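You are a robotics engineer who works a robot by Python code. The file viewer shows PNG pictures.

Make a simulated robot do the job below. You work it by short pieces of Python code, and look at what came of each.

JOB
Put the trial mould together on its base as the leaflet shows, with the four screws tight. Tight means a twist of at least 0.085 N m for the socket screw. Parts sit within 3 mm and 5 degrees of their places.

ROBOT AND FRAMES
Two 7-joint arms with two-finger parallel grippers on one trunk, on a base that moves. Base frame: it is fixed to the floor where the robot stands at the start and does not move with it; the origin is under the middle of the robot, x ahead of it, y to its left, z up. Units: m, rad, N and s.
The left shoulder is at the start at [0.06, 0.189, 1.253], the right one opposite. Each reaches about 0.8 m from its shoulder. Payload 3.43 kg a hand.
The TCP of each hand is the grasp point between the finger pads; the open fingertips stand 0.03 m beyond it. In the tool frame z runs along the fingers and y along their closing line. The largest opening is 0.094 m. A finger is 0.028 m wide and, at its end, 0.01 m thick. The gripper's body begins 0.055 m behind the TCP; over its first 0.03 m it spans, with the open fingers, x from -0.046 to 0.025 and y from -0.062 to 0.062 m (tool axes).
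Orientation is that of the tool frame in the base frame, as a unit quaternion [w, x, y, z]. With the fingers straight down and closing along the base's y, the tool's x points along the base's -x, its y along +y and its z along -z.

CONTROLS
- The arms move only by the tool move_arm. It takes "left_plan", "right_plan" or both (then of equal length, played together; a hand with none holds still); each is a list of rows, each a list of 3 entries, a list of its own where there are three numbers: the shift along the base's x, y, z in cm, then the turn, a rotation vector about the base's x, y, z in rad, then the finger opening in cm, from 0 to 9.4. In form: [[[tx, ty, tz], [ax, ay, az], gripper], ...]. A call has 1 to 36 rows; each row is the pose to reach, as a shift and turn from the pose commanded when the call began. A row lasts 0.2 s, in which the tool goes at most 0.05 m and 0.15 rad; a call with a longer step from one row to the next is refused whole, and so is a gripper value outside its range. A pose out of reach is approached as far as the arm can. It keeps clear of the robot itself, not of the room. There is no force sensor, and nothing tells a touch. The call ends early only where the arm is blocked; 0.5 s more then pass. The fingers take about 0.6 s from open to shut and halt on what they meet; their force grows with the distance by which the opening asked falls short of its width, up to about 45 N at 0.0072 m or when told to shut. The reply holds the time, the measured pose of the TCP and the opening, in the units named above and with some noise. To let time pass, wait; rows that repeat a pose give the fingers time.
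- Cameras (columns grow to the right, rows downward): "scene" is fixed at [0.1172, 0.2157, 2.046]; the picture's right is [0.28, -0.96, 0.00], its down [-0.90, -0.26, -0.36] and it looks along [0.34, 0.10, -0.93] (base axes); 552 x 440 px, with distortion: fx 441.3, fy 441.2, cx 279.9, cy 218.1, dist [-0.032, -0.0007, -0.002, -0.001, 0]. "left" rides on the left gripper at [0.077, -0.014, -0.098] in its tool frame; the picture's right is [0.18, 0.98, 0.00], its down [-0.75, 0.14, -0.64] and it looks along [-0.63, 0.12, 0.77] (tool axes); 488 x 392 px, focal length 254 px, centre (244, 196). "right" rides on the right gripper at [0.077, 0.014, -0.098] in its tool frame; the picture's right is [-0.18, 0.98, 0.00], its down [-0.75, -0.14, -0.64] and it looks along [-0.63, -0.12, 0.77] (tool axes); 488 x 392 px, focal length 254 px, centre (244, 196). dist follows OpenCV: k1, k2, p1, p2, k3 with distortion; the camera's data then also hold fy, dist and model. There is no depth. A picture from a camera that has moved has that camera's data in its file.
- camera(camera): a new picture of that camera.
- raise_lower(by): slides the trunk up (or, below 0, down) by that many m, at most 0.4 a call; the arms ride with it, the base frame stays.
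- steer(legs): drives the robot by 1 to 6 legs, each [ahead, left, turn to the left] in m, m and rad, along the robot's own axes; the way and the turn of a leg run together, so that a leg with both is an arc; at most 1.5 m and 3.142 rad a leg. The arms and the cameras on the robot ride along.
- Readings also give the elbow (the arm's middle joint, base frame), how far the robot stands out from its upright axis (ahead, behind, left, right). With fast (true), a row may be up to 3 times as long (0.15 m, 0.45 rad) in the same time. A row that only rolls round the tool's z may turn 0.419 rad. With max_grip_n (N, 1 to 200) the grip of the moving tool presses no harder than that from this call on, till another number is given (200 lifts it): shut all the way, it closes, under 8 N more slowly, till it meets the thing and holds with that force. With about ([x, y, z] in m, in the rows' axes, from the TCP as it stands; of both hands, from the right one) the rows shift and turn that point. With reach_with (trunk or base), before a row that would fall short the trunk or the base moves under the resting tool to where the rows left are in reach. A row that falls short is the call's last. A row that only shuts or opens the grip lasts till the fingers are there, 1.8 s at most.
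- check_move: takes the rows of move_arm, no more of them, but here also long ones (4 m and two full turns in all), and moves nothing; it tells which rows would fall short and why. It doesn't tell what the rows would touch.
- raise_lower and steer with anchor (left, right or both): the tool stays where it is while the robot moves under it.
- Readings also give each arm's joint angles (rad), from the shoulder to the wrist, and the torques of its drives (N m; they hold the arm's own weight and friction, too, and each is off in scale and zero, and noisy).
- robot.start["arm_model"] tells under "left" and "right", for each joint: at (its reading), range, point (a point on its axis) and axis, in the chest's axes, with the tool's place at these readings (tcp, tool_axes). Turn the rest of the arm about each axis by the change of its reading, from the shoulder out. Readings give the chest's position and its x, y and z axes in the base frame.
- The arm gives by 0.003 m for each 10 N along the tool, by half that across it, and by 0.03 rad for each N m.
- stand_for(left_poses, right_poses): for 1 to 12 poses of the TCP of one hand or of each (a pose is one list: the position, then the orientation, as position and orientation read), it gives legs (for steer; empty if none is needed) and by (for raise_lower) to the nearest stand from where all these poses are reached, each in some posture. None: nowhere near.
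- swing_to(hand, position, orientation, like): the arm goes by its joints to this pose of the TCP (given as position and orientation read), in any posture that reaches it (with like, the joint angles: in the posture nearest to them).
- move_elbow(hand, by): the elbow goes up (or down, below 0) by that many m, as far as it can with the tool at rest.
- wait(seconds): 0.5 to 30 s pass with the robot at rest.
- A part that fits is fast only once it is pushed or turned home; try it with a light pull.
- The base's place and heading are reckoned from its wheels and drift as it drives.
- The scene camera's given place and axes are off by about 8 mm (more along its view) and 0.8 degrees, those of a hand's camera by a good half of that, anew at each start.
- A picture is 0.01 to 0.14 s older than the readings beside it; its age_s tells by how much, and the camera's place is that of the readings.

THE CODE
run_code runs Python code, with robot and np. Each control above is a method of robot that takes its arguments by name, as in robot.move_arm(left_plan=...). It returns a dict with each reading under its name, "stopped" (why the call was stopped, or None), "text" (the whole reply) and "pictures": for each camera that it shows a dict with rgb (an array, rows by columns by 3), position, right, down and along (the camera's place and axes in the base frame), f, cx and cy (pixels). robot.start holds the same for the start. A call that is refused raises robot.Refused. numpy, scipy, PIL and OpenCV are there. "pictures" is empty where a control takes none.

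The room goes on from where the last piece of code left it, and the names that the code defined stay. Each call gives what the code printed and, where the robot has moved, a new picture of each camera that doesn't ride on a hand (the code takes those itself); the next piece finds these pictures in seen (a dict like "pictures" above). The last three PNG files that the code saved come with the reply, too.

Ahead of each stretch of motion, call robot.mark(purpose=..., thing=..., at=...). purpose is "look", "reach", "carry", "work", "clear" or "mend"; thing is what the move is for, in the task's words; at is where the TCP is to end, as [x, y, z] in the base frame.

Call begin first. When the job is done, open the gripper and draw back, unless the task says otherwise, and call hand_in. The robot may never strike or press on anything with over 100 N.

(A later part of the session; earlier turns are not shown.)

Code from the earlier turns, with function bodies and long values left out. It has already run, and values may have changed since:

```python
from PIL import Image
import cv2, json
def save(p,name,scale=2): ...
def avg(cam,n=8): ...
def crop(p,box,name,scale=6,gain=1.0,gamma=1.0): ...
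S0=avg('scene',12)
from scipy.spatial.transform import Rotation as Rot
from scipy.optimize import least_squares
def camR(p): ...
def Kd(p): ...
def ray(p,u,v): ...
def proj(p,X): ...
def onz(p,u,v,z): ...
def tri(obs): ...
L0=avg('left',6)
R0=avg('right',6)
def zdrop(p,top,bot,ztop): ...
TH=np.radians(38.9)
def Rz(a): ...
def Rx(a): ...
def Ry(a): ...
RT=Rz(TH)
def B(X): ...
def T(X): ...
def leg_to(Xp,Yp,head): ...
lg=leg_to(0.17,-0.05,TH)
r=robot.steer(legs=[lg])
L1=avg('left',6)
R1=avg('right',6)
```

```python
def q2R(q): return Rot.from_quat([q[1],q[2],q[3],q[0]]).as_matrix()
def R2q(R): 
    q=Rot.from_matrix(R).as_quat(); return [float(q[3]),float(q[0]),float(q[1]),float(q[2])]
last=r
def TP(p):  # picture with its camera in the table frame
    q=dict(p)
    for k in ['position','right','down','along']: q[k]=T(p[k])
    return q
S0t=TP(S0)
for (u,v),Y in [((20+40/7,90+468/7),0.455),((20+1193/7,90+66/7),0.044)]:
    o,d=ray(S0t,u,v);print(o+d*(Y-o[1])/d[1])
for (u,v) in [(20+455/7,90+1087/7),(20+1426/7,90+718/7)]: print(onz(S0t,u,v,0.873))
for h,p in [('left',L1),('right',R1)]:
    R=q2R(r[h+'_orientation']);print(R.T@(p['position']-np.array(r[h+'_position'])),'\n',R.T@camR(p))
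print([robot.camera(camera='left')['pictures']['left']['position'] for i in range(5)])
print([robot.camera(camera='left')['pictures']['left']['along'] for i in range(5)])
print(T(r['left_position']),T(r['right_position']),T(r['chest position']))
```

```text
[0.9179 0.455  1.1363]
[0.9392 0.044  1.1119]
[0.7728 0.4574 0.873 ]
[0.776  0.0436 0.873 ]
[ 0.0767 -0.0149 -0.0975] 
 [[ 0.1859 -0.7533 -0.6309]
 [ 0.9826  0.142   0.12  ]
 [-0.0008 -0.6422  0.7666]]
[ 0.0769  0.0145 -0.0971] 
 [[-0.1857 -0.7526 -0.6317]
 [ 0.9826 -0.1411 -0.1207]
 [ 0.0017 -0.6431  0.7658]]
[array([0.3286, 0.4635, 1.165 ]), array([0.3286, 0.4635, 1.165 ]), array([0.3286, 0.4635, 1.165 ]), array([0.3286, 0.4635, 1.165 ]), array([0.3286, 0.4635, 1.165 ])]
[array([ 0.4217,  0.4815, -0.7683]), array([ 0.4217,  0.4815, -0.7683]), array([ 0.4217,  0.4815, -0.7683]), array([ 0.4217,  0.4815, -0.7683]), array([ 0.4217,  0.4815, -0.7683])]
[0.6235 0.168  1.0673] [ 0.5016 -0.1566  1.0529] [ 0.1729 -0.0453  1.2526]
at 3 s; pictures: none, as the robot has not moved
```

```python
from scipy.spatial.transform import Slerp
RD=np.diag([-1.,1,-1])
def ori(yaw=0,pitch=0,roll=0):  # table frame; pitch>0 tips the fingers toward the side the camera looks at
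    return Rz(np.radians(yaw))@Ry(-np.radians(pitch))@Rx(np.radians(roll))@RD
cmd={};grip={'left':0.094,'right':0.094}
def meas(h,r=None):
    r=r or last; return T(r[h+'_position']),RT.T@q2R(r[h+'_orientation'])
def resync(h=None):
    for k in ([h] if h else ['left','right']): cmd[k]=meas(k)
resync()
def rv(R): return Rot.from_matrix(R).as_rotvec()
def path(h,wps,v=0.04,w=0.12):
    """wps: list of dict(p,R,g,v,w,n); returns list of (p,R,g)"""
    p0,R0=cmd[h];g0=grip[h];out=[]
    for wp in wps:
        p1=np.array(wp.get('p',p0),float);R1=wp.get('R',R0);g1=wp.get('g',g0)
        a=rv(R1@R0.T)
        n=wp.get('n') or max(1,int(np.ceil(max(np.linalg.norm(p1-p0)/wp.get('v',v),np.linalg.norm(a)/wp.get('w',w))-1e-6)))
        for i in range(1,n+1):
            s=i/n; out.append((p0+(p1-p0)*s,Rot.from_rotvec(a*s).as_matrix()@R0,g1 if wp.get('gnow',True) else g0+(g1-g0)*s))
        p0,R0,g0=p1,R1,g1
    return out
def rows_of(h,pts):
    p0,R0=cmd[h]
    return [[[float(x) for x in B(p-p0)*100],[float(x) for x in B(rv(R@R0.T))],float(np.clip(g*100,0,9.4))] for p,R,g in pts]
def status(h):
    p,R=meas(h);pc,Rc=cmd[h]
    return f"{h} p={p} err_mm={np.round((p-pc)*1000,1)} rot_mrad={np.round(rv(R@Rc.T)*1000,0)} w={last[h+'_gripper_width']}"
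def play(plans,check=False,quiet=False,**kw):
    global last
    n=max(len(v) for v in plans.values())
    plans={h:v+[v[-1]]*(n-len(v)) for h,v in plans.items()}
    if check:
        for h in plans:
            pts=plans[h]
            if len(pts)>36: pts=pts[::-1][::2][::-1]
            print(h,robot.check_move(**{h+'_plan':rows_of(h,pts)})['text'])
        return
    nch=int(np.ceil(n/36));sz=int(np.ceil(n/nch))
    for i in range(0,n,sz):
        args={h+'_plan':rows_of(h,v[i:i+sz]) for h,v in plans.items()}
        last=robot.move_arm(**args,**kw)
        for h,v in plans.items():
            p,R,g=v[i:i+sz][-1];cmd[h]=(p,R);grip[h]=g
        if last['stopped']:
            print('STOPPED',last['text'])
            for h in plans: print(status(h)); resync(h)
            return last
    if not quiet:
        for h in plans: print('t',last['time_s'],status(h))
    return last
def go(h,*wps,check=False,quiet=False,**kw): return play({h:path(h,wps)},check,quiet,**kw)
def mark(purpose,thing,p): robot.mark(purpose=purpose,thing=thing,at=[round(float(v),4) for v in B(p)])
CAM={'left':np.array([0.077,-0.014,-0.098]),'right':np.array([0.077,0.014,-0.098])}
def shot(h,n=4): return TP(avg(h,n))
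def show(p,name,scale=2.5,gain=1.15,rot=True):
    a=np.clip(p['rgb']*gain,0,255).astype(np.uint8)
    if rot: a=a[::-1,::-1]
    im=Image.fromarray(np.ascontiguousarray(a));im.resize((int(im.width*scale),int(im.height*scale)),Image.BICUBIC).save(name)
R=ori(-9,50);p=np.array([0.66,0.25,1.12])-R@CAM['left'];print(p)
go('left',dict(p=p,R=R),check=True)
```

```text
[0.7852 0.2443 1.116 ]
left every row is in reach
at 3 s; pictures: scene
```

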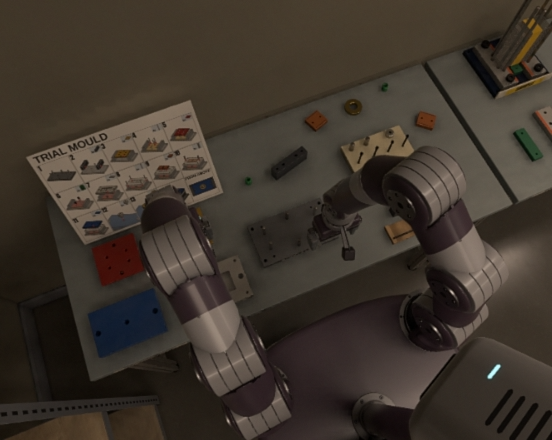

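```python
Ra=ori(-9,28);pa=np.array([0.675,0.25,1.08])-Ra@CAM['left'];print(pa)
Rb=ori(-9,52);pb=np.array([0.70,0.25,1.11])-Rb@CAM['left'];print(pb)
mark('look','leaflet',pb)
go('left',dict(p=pa,R=Ra));La=shot('left',6)
go('left',dict(p=pb,R=Rb));Lb=shot('left',6)
show(La,'a.png',3,1.0);show(Lb,'b.png',3,1.0)
```

```text
[0.7898 0.246  1.0296]
[0.8253 0.2443 1.1103]
t 4.8 left p=[0.787  0.2455 1.0274] err_mm=[-2.8 -0.5 -2.2] rot_mrad=[-1.  4.  7.] w=0.094
t 6.1 left p=[0.8241 0.2437 1.1091] err_mm=[-1.2 -0.6 -1.2] rot_mrad=[-3. -3.  7.] w=0.094
at 6 s; pictures: scene, a.png, b.png
```

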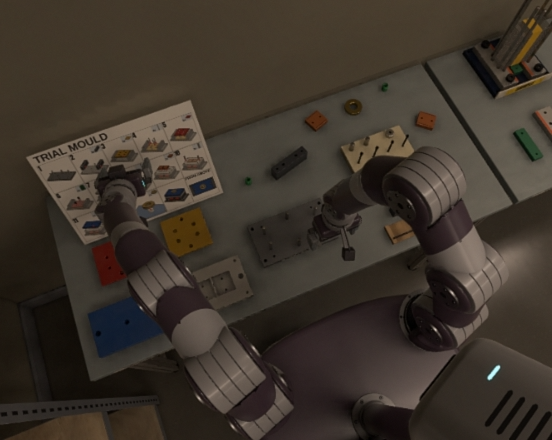

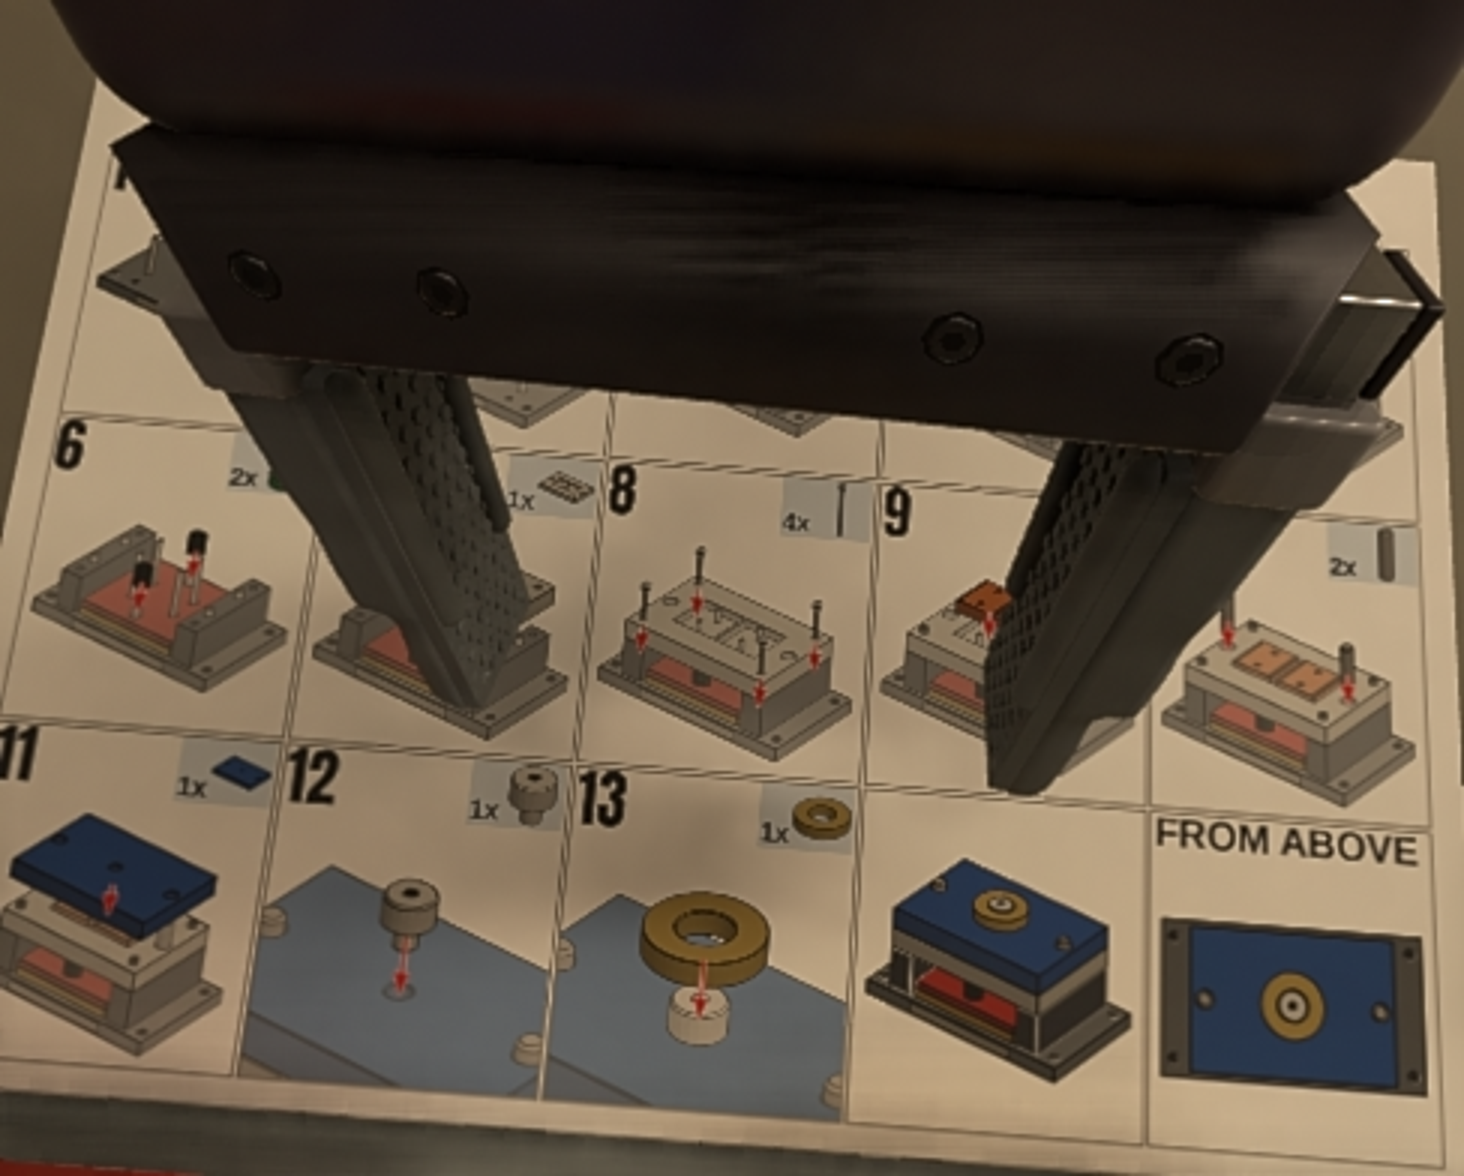

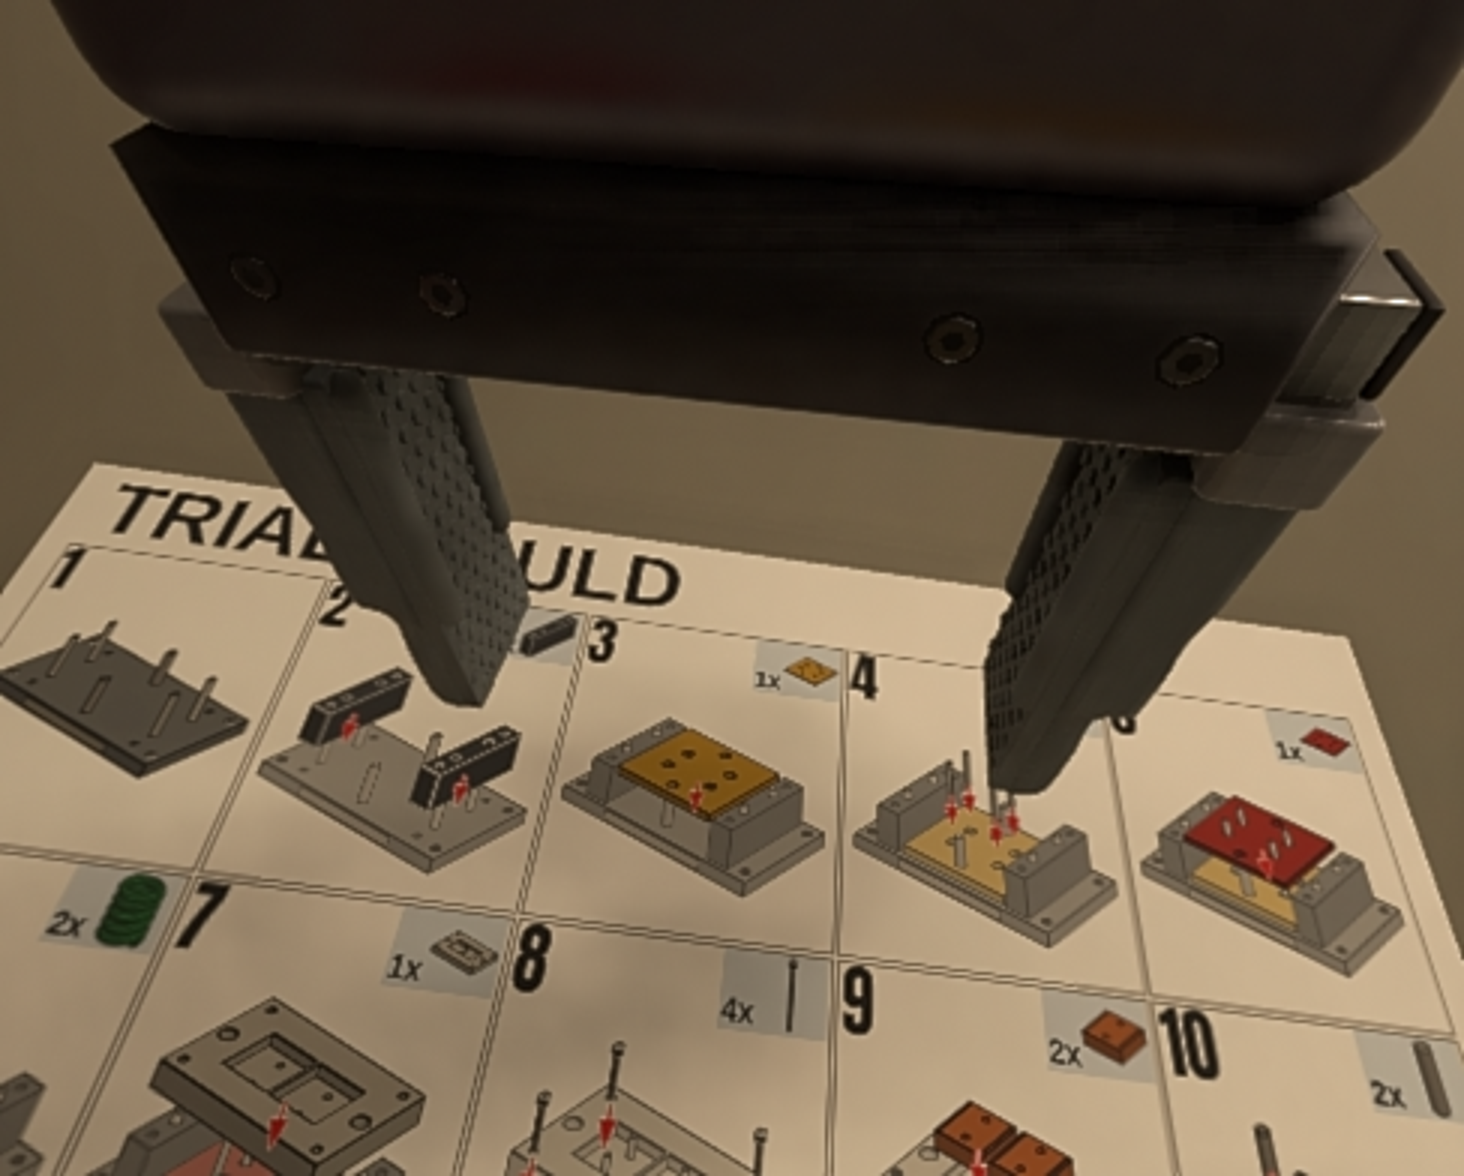

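```python
L0t,R0t,L1t,R1t=TP(L0),TP(R0),TP(L1),TP(R1)
def zoom(p,box,name,scale=8,gain=1.3,gamma=1.0,marks=None,grid=10):
    a=np.clip(p['rgb'].astype(float)*gain,0,255); a=(255*(a/255)**gamma).astype(np.uint8)
    x0,y0,x1,y1=[int(b) for b in box]
    M=np.array([[1/scale,0,x0],[0,1/scale,y0]])   # out pixel (i,j) <-> source (x0+i/scale, y0+j/scale)
    im=cv2.warpAffine(a,M,(int((x1-x0)*scale),int((y1-y0)*scale)),flags=cv2.INTER_CUBIC|cv2.WARP_INVERSE_MAP)
    if grid:
        for x in range((x0//grid+1)*grid,x1,grid):
            cv2.line(im,(int((x-x0)*scale),0),(int((x-x0)*scale),8),(255,255,0),1);cv2.putText(im,str(x),(int((x-x0)*scale)-12,22),0,0.4,(255,255,0),1)
        for y in range((y0//grid+1)*grid,y1,grid):
            cv2.line(im,(0,int((y-y0)*scale)),(8,int((y-y0)*scale)),(255,255,0),1);cv2.putText(im,str(y),(10,int((y-y0)*scale)+4),0,0.4,(255,255,0),1)
    if marks is not None:
        for m in marks:
            m=np.atleast_2d(m)
            q=((m-[x0,y0])*scale)
            if len(q)==1: cv2.drawMarker(im,tuple(int(round(v)) for v in q[0]),(0,255,255),cv2.MARKER_CROSS,10,1)
            else: cv2.polylines(im,[np.round(q*16).astype(np.int32)],False,(0,255,255),1,cv2.LINE_AA,4)
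    if name: Image.fromarray(im).save(name)
    return im
zoom(L1t,(180,90,460,230),'a.png',5)
zoom(R1t,(420,20,488,250),'b.png',5)
S1=TP(avg('scene',8));zoom(S1,(80,190,260,370),'c.png',7,2.0)
for p in (La,Lb):
    pass
Rm=camR(Lb);pm,RM=meas('left');print(RM.T@(Lb['position']-pm),RM.T@Rm)
```

```text
[ 0.0764 -0.0142 -0.0982] [[ 0.1837 -0.7536 -0.6312]
 [ 0.983   0.1417  0.1169]
 [ 0.0013 -0.6419  0.7668]]
at 6 s; pictures: a.png, b.png, c.png
```

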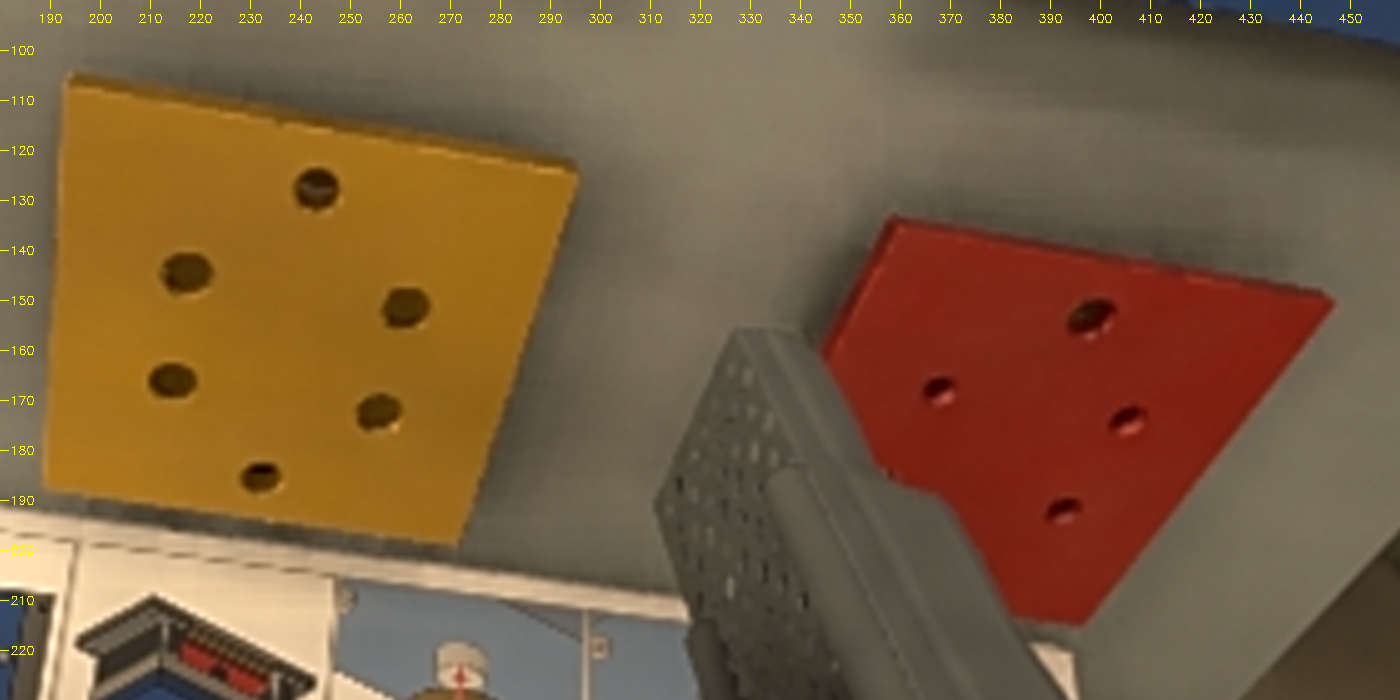

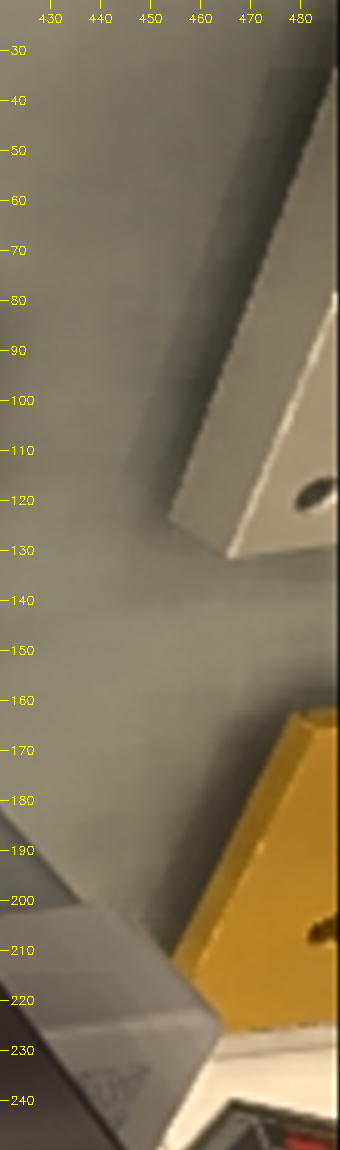

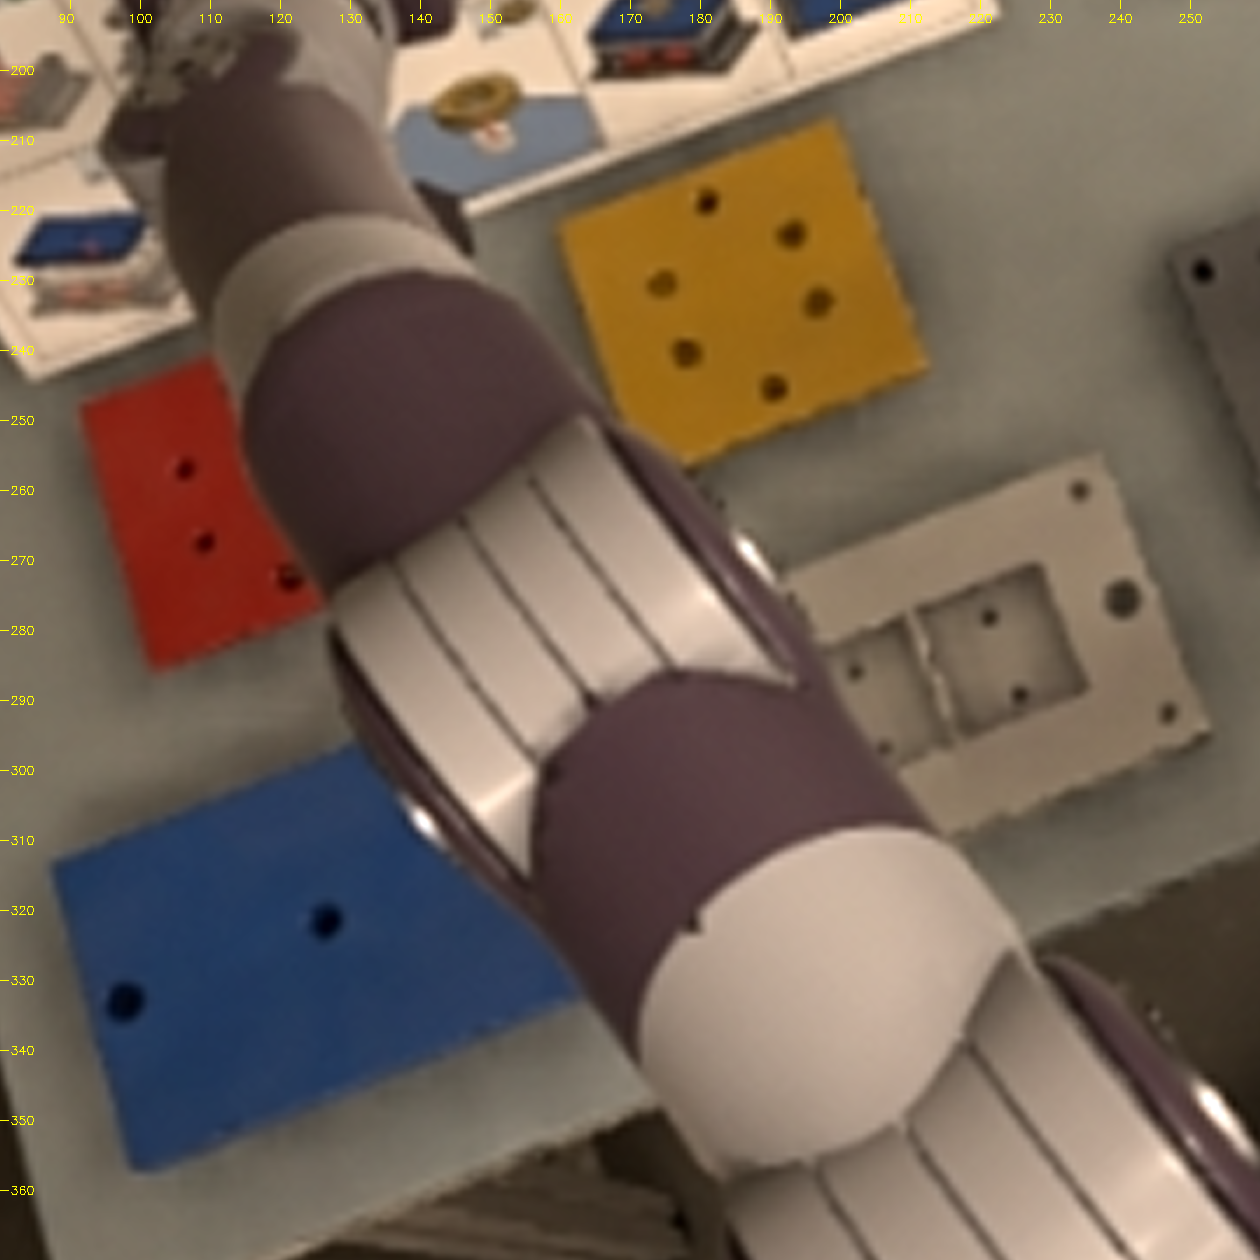

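```python
print('yel top',tri([(L1t,192.7,107.3),(R1t,481,165)]))
print('yel bot',tri([(L1t,194,104.5),(R1t,478.5,162)]))
print('core top',tri([(L1t,138.2,34.5),(R1t,466,131.5)]))
print('core hole',tri([(L1t,152.2,20),(R1t,483.5,118.7)]))
print('core bot',zdrop(R1t,(466,131.5),(453.5,123.5),tri([(L1t,138.2,34.5),(R1t,466,131.5)])[0][2]))
print('base pin tip',tri([(L1t,42/2.5,157/2.5),(L0t,180+1185/6,40+735/6)]))
print('base FL hole',tri([(L1t,214.5/2.5,208.5/2.5),(L0t,180+1243/6,40+648/6)]))
print('base NL hole',tri([(R1t,1002/2.5,249/2.5),(L0t,180+1148/6,40+210/6)]))
print('base NR hole',tri([(R1t,540/2.5,326/2.5),(L0t,180+174/6,40+707/6)]))
print('base FR hole',tri([(R1t,583/2.5,486/2.5),(L0t,180+394/6,40+1000/6)]))
for nm,l,s in [('yel near',(243.3,127.7),(190.5,245.5)),('yel far',(232,185.3),(181,218.7)),('red near',(398,153.5),(121.5,272.5)),('blue R',(1087/2.5,36/2.5),(80+451/6,140+1025/6)),('base FL',(214.5/2.5,208.5/2.5),(251.8,228.6)),('core FR',(152.2,20),(234.2,260)),('spring',(185/2.5,466/2.5),(80+1013/6,140+238/6))]:
    print(nm,tri([(L1t,*l),(S0t,*s)]))
```

```text
yel top (array([0.6591, 0.1166, 0.8793]), [np.float64(0.0030096486547819654), np.float64(0.003009648654781934)])
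yel bot (array([0.6581, 0.1171, 0.8737]), [np.float64(0.002819993093916692), np.float64(0.002819993093916952)])
core top (array([0.5944, 0.0678, 0.8963]), [np.float64(0.002914731016102382), np.float64(0.0029147310161024144)])
core hole (array([0.5817, 0.0805, 0.8964]), [np.float64(0.00236379029100803), np.float64(0.002363790291008088)])
core bot (array([0.5913, 0.0681, 0.8963]), array([0.5914, 0.068 , 0.8755]))
base pin tip (array([ 0.6241, -0.02  ,  0.931 ]), [np.float64(0.004966306741676084), np.float64(0.004966306741676053)])
base FL hole (array([0.6497, 0.0063, 0.8817]), [np.float64(0.005345521360856954), np.float64(0.005345521360856907)])
base NL hole (array([0.558 , 0.0134, 0.8575]), [np.float64(0.001188065071636016), np.float64(0.00118806507163633)])
base NR hole (array([ 0.5485, -0.1988,  0.8773]), [np.float64(0.0028804486200267607), np.float64(0.0028804486200265387)])
base FR hole (array([ 0.6644, -0.206 ,  0.8549]), [np.float64(0.0033440576149832727), np.float64(0.003344057614983226)])
yel near (array([0.5729, 0.1624, 1.1079]), [np.float64(0.003669587658955704), np.float64(0.0036695876589557122)])
yel far (array([0.7124, 0.1741, 0.9483]), [np.float64(0.00396549198924919), np.float64(0.003965491989249191)])
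red near (array([0.669 , 0.3823, 0.8729]), [np.float64(0.010244372936923457), np.float64(0.01024437293692374)])
blue R (array([0.5314, 0.3339, 0.8656]), [np.float64(0.00711079648170895), np.float64(0.00711079648170894)])
base FL (array([0.642 , 0.0101, 0.8936]), [np.float64(0.0077987177629707536), np.float64(0.0077987177629707145)])
core FR (array([0.5775, 0.0821, 0.8884]), [np.float64(0.008647053723644181), np.float64(0.008647053723644207)])
spring (array([ 0.7789, -0.0324,  0.9014]), [np.float64(0.006115372173449977), np.float64(0.006115372173449783)])
at 6 s; pictures: none, as the robot has not moved
```

```python
Rc=ori(-9,45);pc=np.array([0.46,0.27,0.985])-Rc@CAM['left'];print(pc)
go('left',dict(p=pc,R=Rc),check=True)
mark('look','yellow and red plates',pc)
go('left',dict(p=pc,R=Rc));Lc=shot('left',6)
show(Lc,'a.png',3,1.4)
```

```text
[0.5844 0.2645 0.9702]
left every row is in reach
t 8.5 left p=[0.5825 0.2651 0.9682] err_mm=[-2.   0.7 -2. ] rot_mrad=[ 1.  1. -0.] w=0.094
at 8 s; pictures: scene, a.png
```

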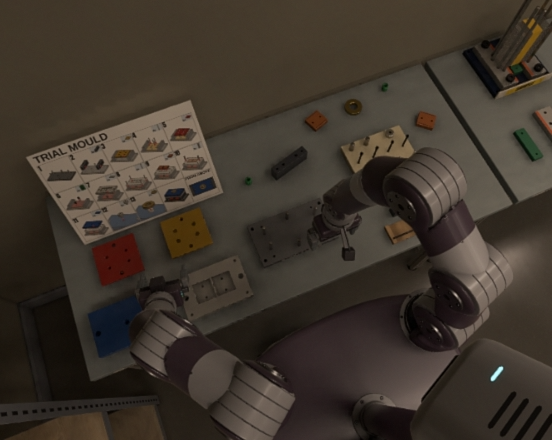

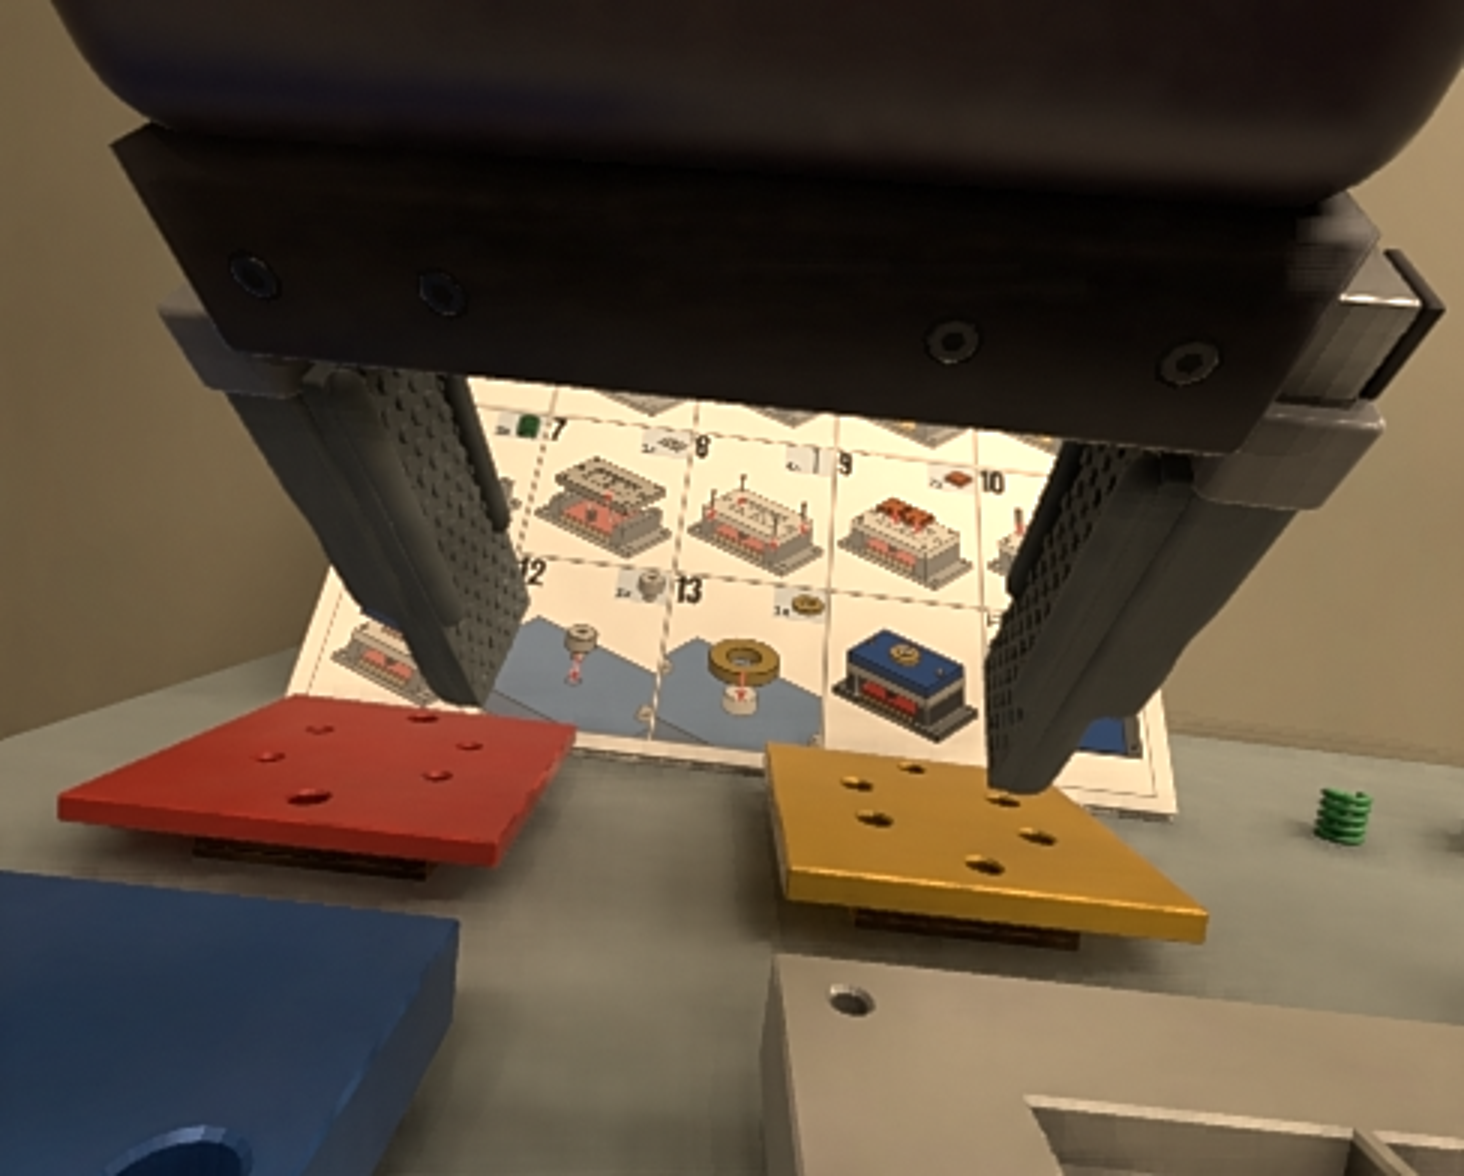

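```python
zoom(Lc,(75,60,245,160),'a.png',8,2.0,0.8)
a=zoom(L1t,(100,115,175,215),None,8,1.8);b=zoom(L1t,(300,145,375,245),None,8,1.8)
Image.fromarray(np.hstack([a,b])).save('b.png')
a=zoom(R0t,(115,135,190,235),None,8,1.8);b=zoom(R1t,(320,108,395,208),None,8,1.5);
a=zoom(R1t,(115,135,190,235),None,8,1.5)
Image.fromarray(np.hstack([a,b])).save('c.png')
```

```text
at 8 s; pictures: a.png, b.png, c.png
```

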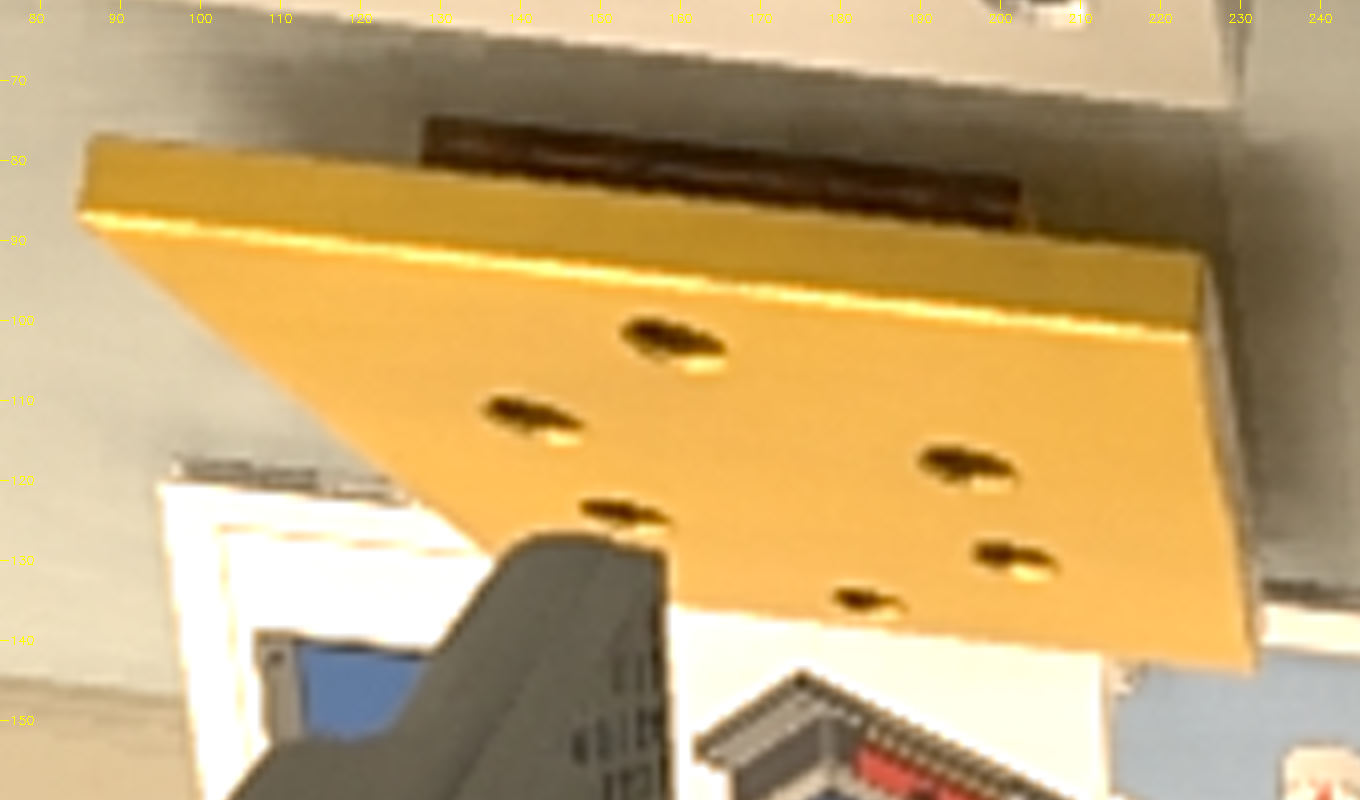

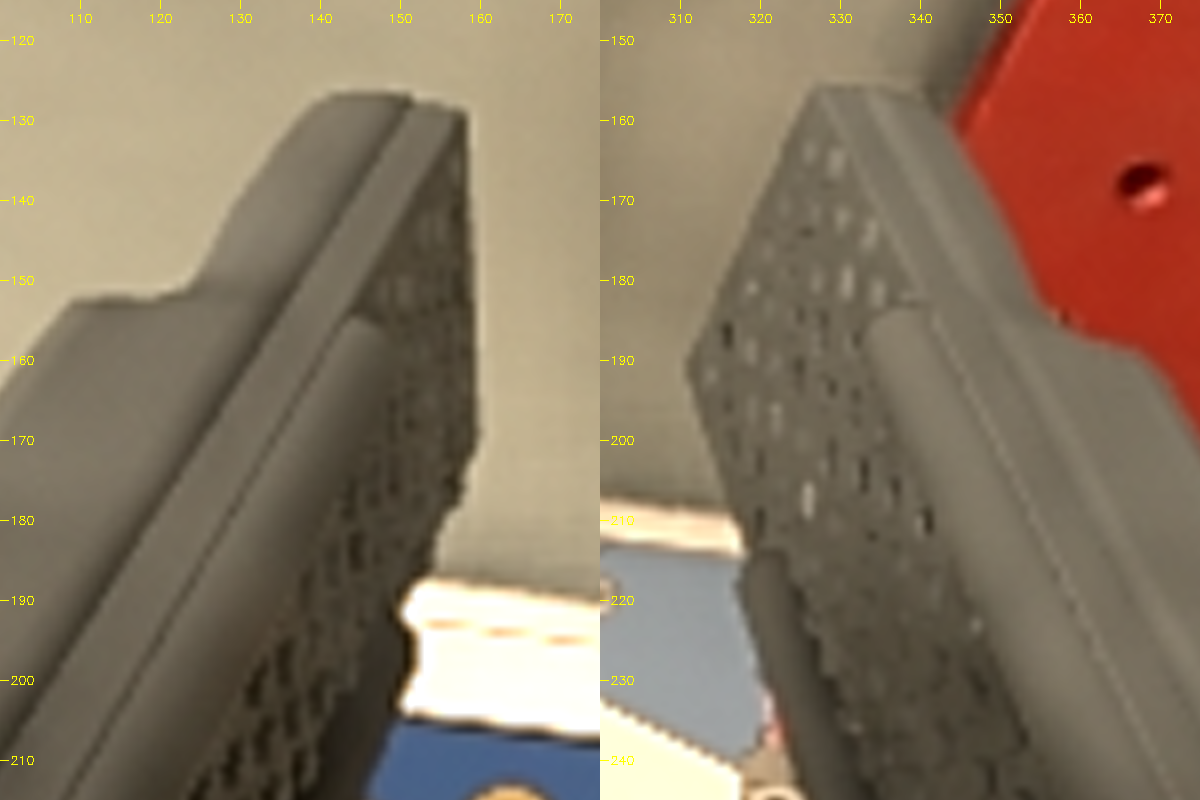

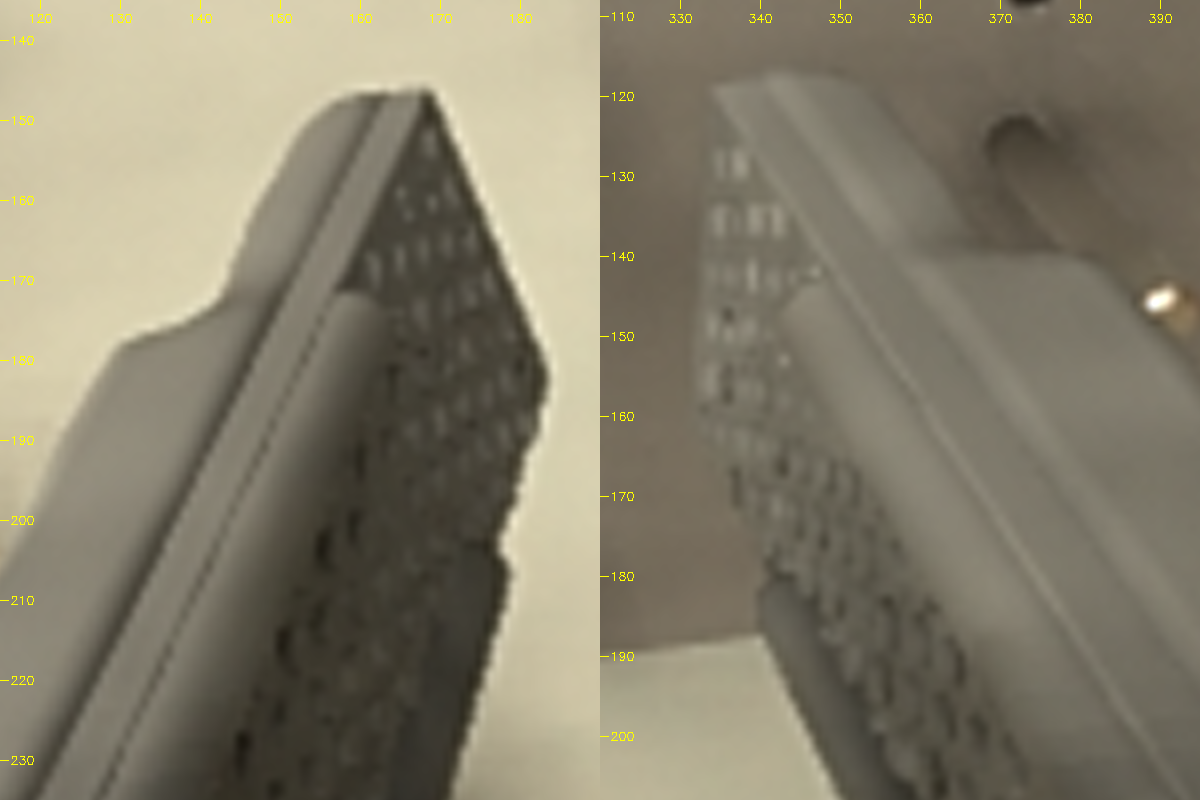

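```python
# ---------- views
V={}
def addview(name,p,hand,stand):
    q=dict(p);q['hand']=hand;q['stand']=stand;q['cx']=p['cx']-0.5;q['cy']=p['cy']-0.5;q['R']=camR(p);V[name]=q;return q
addview('S0',S0t,'scene',0);addview('L0',L0t,'left',0);addview('L1',L1t,'left',1);addview('R1',R1t,'right',1);addview('Lc',Lc,'left',1);addview('La',La,'left',1);addview('Lb',Lb,'left',1)
def mountR(h):
    s=1 if h=='left' else -1
    al=-CAM[h]+np.array([0,0,-0.0045]);return None
# nominal camera axes in the tool frame
MR={'left':np.array([[0.1843,-0.7535,-0.6311],[0.9829,0.1413,0.1183],[0,-0.6421,0.7666]]),'right':np.array([[-0.1843,-0.7535,-0.6311],[0.9829,-0.1413,-0.1183],[0,-0.6421,0.7666]])}
for h in MR:
    U,_,Vt=np.linalg.svd(MR[h]);MR[h]=U@Vt
for h in ['left','right']:
    V['tool'+h]=dict(position=CAM[h],R=MR[h],f=253.7,cx=243.5,cy=195.5,hand=h,stand=None)
PAR={};SIG={};PRI={}
def par(name,val,sig,pri=None):
    PAR[name]=np.array(val,float);SIG[name]=np.ones_like(PAR[name])*np.array(sig,float);PRI[name]=PAR[name].copy() if pri is None else np.array(pri,float)
for h in ['left','right']: par('he_'+h,np.zeros(6),[.003]*3+[.006]*3)
par('he_scene',np.zeros(6),[.008]*3+[.012]*3)
par('st0',np.zeros(6),[.01,.01,.0005,.001,.001,.02])
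def expm(w):
    t=np.sqrt(w@w)
    if t<1e-12: return np.eye(3)
    k=w/t;K=np.array([[0,-k[2],k[1]],[k[2],0,-k[0]],[-k[1],k[0],0]]);return np.eye(3)+np.sin(t)*K+(1-np.cos(t))*K@K
PIV=np.array([0.6,-0.1,0.88])
def campose(v,P=None):
    P=P or PAR;q=V[v] if isinstance(v,str) else v
    he=P['he_'+q['hand']];R=q['R'];o=q['position']+R@he[:3];R=R@expm(he[3:])
    k='vw_'+v if isinstance(v,str) else None
    if k in P: o=o+P[k][:3];R=expm(P[k][3:])@R
    k='st%s'%q['stand']
    if k in P:
        S=expm(P[k][3:]);o=PIV+S@(o-PIV)+P[k][:3];R=S@R
    return o,R
def pj(v,X,P=None):
    q=V[v] if isinstance(v,str) else v;o,R=campose(v,P);Xc=(np.atleast_2d(X)-o)@R;x=Xc[:,0]/Xc[:,2];y=Xc[:,1]/Xc[:,2]
    if 'dist' in q:
        k1,k2,p1,p2,k3=q['dist'];r2=x*x+y*y;s=1+k1*r2+k2*r2*r2
        x,y=x*s+2*p1*x*y+p2*(r2+2*x*x),y*s+p1*(r2+2*y*y)+2*p2*x*y
    return np.stack([q['f']*x+q['cx'],q.get('fy',q['f'])*y+q['cy']],1)
def vray(v,u,w):
    q=V[v] if isinstance(v,str) else v;o,R=campose(v);K,d=Kd(q);n=cv2.undistortPoints(np.array([[[u,w]]],float),K,d)[0,0];r=R@np.array([n[0],n[1],1]);return o,r/np.linalg.norm(r)
def vz(v,u,w,z):
    o,r=vray(v,u,w);return o+r*(z-o[2])/r[2]
def vtri(obs):
    A=np.zeros((3,3));b=np.zeros(3);rs=[]
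    for v,u,w in obs:
        o,r=vray(v,u,w);M=np.eye(3)-np.outer(r,r);A+=M;b+=M@o;rs.append((o,M))
    X=np.linalg.solve(A,b); return X,np.round([1000*np.linalg.norm(M@(X-o)) for o,M in rs],2)
# ---------- parts: pose (x,y,ztop,yaw) and sizes
def W(pose,loc): return np.atleast_2d(np.array(loc,float))@Rz(pose[3]).T+pose[:3]
par('base',[.595,-.097,.88,0],1);par('yel',[.70,.18,.885,0],1);par('red',[.70,.378,.885,0],1);par('core',[.52,.16,.9,0],1);par('blue',[.52,.40,.9,0],1)
for k,v in dict(b_size=[.06,.11],b_bolt=[.05,.1],scr=[.048,.075],dow=[.023,.075,.046],gui=[.045,.037],y_size=[.058,.058],ej=[.015,.028],c_size=[.06,.09],pil=[.075],fin=[.014,.047,.03],rail=[.025,.025,.045,-.06]).items(): par(k,v,.02)
SIG['fin'][:]=[.001,.0007,.0015]
SG={'NL':(-1,1),'NR':(-1,-1),'FL':(1,1),'FR':(1,-1),'N':(-1,0),'F':(1,0),'L':(0,1),'R':(0,-1)}
def feat(name,P):
    part,kind,c=name.split('.');sx,sy=SG[c]
    if part=='tool':
        if kind=='fin': a,b,z=P['fin'];return np.array([-sx*a,sy*b,z])
        a,b1,b2,z=P['rail'];return np.array([a,sy*(b1 if kind=='in' else b2),z])
    z=0
    if kind=='cor': a,b=P[{'base':'b_size','yel':'y_size','red':'y_size','core':'c_size','blue':'c_size'}[part]]
    elif kind=='bolt': a,b=P['b_bolt']
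    elif kind=='scr': a,b=P['scr']
    elif kind=='dow': a,b,z=P['dow']
    elif kind=='guitip': a,z=P['gui'];b=0
    elif kind=='gui': a=P['gui'][0];b=0
    elif kind=='ej': a,b=P['ej']
    elif kind=='pil': a=0;b=P['pil'][0]
    elif kind=='mid': a=b=0
    return W(P[part],[sx*a,sy*b,z])[0]
OBS=[]
def ob(v,f,d,sig=0.5):
    for k,(x,y) in d.items(): OBS.append((v,k,np.array(f(x,y)),sig*(1.6 if ('dow' in k or 'tip' in k) else 1)))
E=lambda x0,y0,s:(lambda x,y:(x0+x/s-.5,y0+y/s-.5));I=lambda x,y:(x,y);ROT=lambda s:(lambda x,y:(488-x/s-.5,392-y/s-.5))
ob('L0',E(180,40,6),{'base.bolt.NL':(1148,210),'base.bolt.NR':(174,707),'base.bolt.FL':(1243,648),'base.bolt.FR':(394,1000),'base.scr.NL':(999,301),'base.scr.NR':(285,662),'base.scr.FL':(1107,690),'base.scr.FR':(481,952),'base.cor.NL':(1193,99),'base.cor.NR':(99,674),'base.cor.FL':(1303,677),'base.cor.FR':(388,1048),'base.dow.NL':(1130,525),'base.dow.FL':(1185,735),'base.dow.NR':(331,878),'base.dow.FR':(445,1030),'base.guitip.N':(650,608)})
ob('L0',E(370,0,8),{'core.cor.FR':(683,663),'core.scr.FR':(799,517),'core.pil.R':(805,97)})
ob('L1',E(0,0,2.5),{'base.bolt.FL':(214.5,208.5),'base.scr.FL':(146,188),'base.dow.FL':(42,157),'base.cor.FL':(247,245),'core.scr.FR':(381,50),'core.scr.FL':(800,140),'core.cor.FR':(346,86),'core.cor.FL':(820,181),'blue.pil.R':(1087,36),'blue.cor.FR':(964,210)})
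ob('L1',I,{'yel.gui.N':(243.3,127.7),'yel.gui.F':(232,185.3),'yel.ej.NR':(217.3,144.5),'yel.ej.NL':(261,151.5),'yel.ej.FR':(214.5,166),'yel.ej.FL':(255.7,172.3),'yel.cor.NR':(192.7,107.3),'yel.cor.NL':(296,125),'yel.cor.FL':(271.5,199.3),'yel.cor.FR':(188.3,187.5),'red.gui.N':(398,153.5),'red.ej.NR':(368,168),'red.ej.NL':(405.5,174),'red.ej.FL':(393,192),'red.cor.NR':(359.5,134.7),'red.cor.NL':(447,150.5),'red.cor.FL':(396.5,215)})
ob('R1',E(0,0,2.5),{'base.bolt.NL':(1002,249),'base.bolt.NR':(540,326),'base.bolt.FR':(583,486),'base.scr.NL':(937,266),'base.scr.NR':(597,321),'base.cor.NL':(1036,211),'base.cor.NR':(513,298),'base.cor.FR':(571,506),'base.dow.NR':(604,421),'base.dow.FR':(622,502),'base.dow.NL':(981,366),'base.guitip.N':(780,344),'base.guitip.F':(781,497)})
ob('R1',I,{'core.cor.FR':(466,131.5),'core.scr.FR':(483.5,118.7),'yel.cor.NR':(481,165)})
ob('Lc',ROT(3),{'red.cor.NL':(58,798),'red.cor.NR':(497,843),'red.cor.FR':(577,727),'red.cor.FL':(288,696),'red.gui.N':(309,796),'red.gui.F':(423,718),'red.ej.NL':(271,757),'red.ej.NR':(438,776),'red.ej.FL':(319,729),'red.ej.FR':(469,746),'yel.cor.NL':(789,869),'yel.cor.NR':(1208,915),'yel.cor.FL':(765,743),'yel.gui.N':(984,865),'yel.gui.F':(912,768),'yel.ej.NL':(875,819),'yel.ej.NR':(1036,836),'yel.ej.FL':(857,783),'yel.ej.FR':(1003,800),'core.cor.FL':(775,954),'core.scr.FL':(851,1000),'blue.cor.FR':(459,921)})
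ob('S0',E(80,140,6),{'yel.cor.FL':(482,493),'yel.cor.FR':(719,404),'yel.cor.NR':(798,617),'yel.cor.NL':(555,713),'red.cor.FL':(72,653),'red.cor.FR':(316,560),'red.cor.NR':(388,778),'red.cor.NL':(137,879),'core.cor.FL':(569,837),'core.cor.FR':(944,689),'core.cor.NR':(1041,930),'core.cor.NL':(660,1091),'blue.cor.FL':(47,1045),'blue.cor.FR':(440,888),'blue.cor.NR':(527,1143),'blue.pil.R':(451,1025),'blue.pil.L':(110,1162),'blue.mid.N':(281,1092),'core.pil.R':(963,816),'core.pil.L':(636,949),'core.scr.FR':(929,723),'core.scr.NR':(1003,913),'core.scr.FL':(603,852),'core.scr.NL':(672,1048),'base.bolt.FL':(1033,535),'base.bolt.NL':(1113,722),'base.scr.NL':(1165,697),'yel.gui.F':(609,475),'yel.gui.N':(666,636),'red.gui.F':(203,631),'red.gui.N':(252,797)},0.6)
ob('toolleft',I,{'tool.fin.NR':(158.3,128.7),'tool.fin.FR':(160,169.5),'tool.fin.NL':(326.7,155.8),'tool.fin.FL':(310.8,191)})
ob('toolright',I,{'tool.fin.NR':(168.7,146.2),'tool.fin.FR':(183.6,182.5),'tool.fin.NL':(333.7,118.8),'tool.fin.FL':(331.8,160)})
ob('toolleft',E(0,0,2.5),{'tool.out.R':(229,679),'tool.in.R':(425,696),'tool.in.L':(852,734),'tool.out.L':(1008,749)},0.8)
ob('toolright',E(0,0,2.5),{'tool.out.R':(269,683),'tool.in.R':(419,667),'tool.in.L':(825,623),'tool.out.L':(1010,605)},0.8)
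def solve(names,resfun,loss='soft_l1',verbose=True):
    sizes=[PAR[n].size for n in names];off=np.cumsum([0]+sizes)
    sc=np.concatenate([np.minimum(SIG[n],0.003) for n in names])
    def un(x):
        P=dict(PAR)
        for i,n in enumerate(names): P[n]=x[off[i]:off[i+1]]*sc[off[i]:off[i+1]]
        return P
    def f(x):
        P=un(x);r=resfun(P)
        if loss=='soft_l1': r=np.sign(r)*np.sqrt(2*(np.sqrt(1+r*r)-1))
        elif loss=='cauchy': r=np.sign(r)*np.sqrt(np.log1p(r*r))
        return np.concatenate([r]+[(P[n]-PRI[n])/SIG[n] for n in names])
    x0=np.concatenate([PAR[n] for n in names])/sc
    s=least_squares(f,x0,method='lm',max_nfev=20000);PAR.update({n:un(s.x)[n] for n in names})
    sd=np.sqrt(np.diag(np.linalg.pinv(s.jac.T@s.jac)))*sc
    if verbose:
        for i,n in enumerate(names):
            if not n.startswith('vw_') or verbose==2: print(n,np.round(PAR[n]*1000,1),'+-',np.round(sd[off[i]:off[i+1]]*1000,1))
    return s
def res_pts(P): return np.concatenate([(pj(v,feat(k,P),P)[0]-m)/s for v,k,m,s in OBS])
s=solve(list(PAR),res_pts)
rr=res_pts(PAR).reshape(-1,2)
print('rms',np.sqrt((rr**2).mean()))
for o,e in zip(OBS,rr):
    if np.abs(e).max()>2: print(o[0],o[1],e*o[3])
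```

```text
he_left [ 0.  -2.  -3.5  1.   2.8  9.7] +- [0.3 0.7 0.5 2.3 1.4 1.4]
he_right [-4.5  4.1 -7.2 -1.3  0.9 -6.9] +- [0.3 0.7 0.5 2.7 1.8 1.6]
he_scene [  4.5  -2.1 -12.3   4.9  -9.9  -5.4] +- [5.8 6.2 3.3 5.1 4.8 4.5]
st0 [  0.7  -9.9   0.1  -0.1  -0.1 -25.1] +- [0.5 0.5 0.4 1.  1.  3.2]
base [ 599.2 -101.7  876.5  -18.6] +- [0.7 0.4 0.6 2.5]
yel [713.7 177.  886.7 -13.4] +- [0.5 0.3 0.5 3.3]
red [716.4 377.8 884.7  -9.4] +- [0.7 0.4 0.4 3.7]
core [533.  159.3 898.7 -13.8] +- [0.6 0.3 0.5 2.6]
blue [535.5 399.8 898.4  -8.8] +- [0.8 0.6 0.5 6.6]
b_size [ 64.5 114.3] +- [0.3 0.3]
b_bolt [ 50.1 104.1] +- [0.3 0.3]
scr [47.2 77.1] +- [0.2 0.2]
dow [24.  77.2 50.4] +- [0.4 0.4 0.6]
gui [43.  40.1] +- [0.3 1. ]
y_size [57.9 59.8] +- [0.3 0.2]
ej [15.8 27.6] +- [0.3 0.2]
c_size [59.9 89.7] +- [0.3 0.2]
pil [77.2] +- [0.4]
fin [13.5 48.1 29. ] +- [0.1 0.3 1. ]
rail [ 23.3  22.2  40.4 -64.6] +- [0.8 0.3 0.6 0.8]
rms 0.7842776884404525
R1 base.dow.NL [-1.6323  0.4845]
R1 yel.cor.NR [3.0852 0.9819]
Lc red.cor.NL [-0.0948  1.1972]
Lc red.cor.FL [-2.2853  0.673 ]
Lc yel.ej.FL [-0.3501 -1.0742]
at 8 s; pictures: none, as the robot has not moved
```

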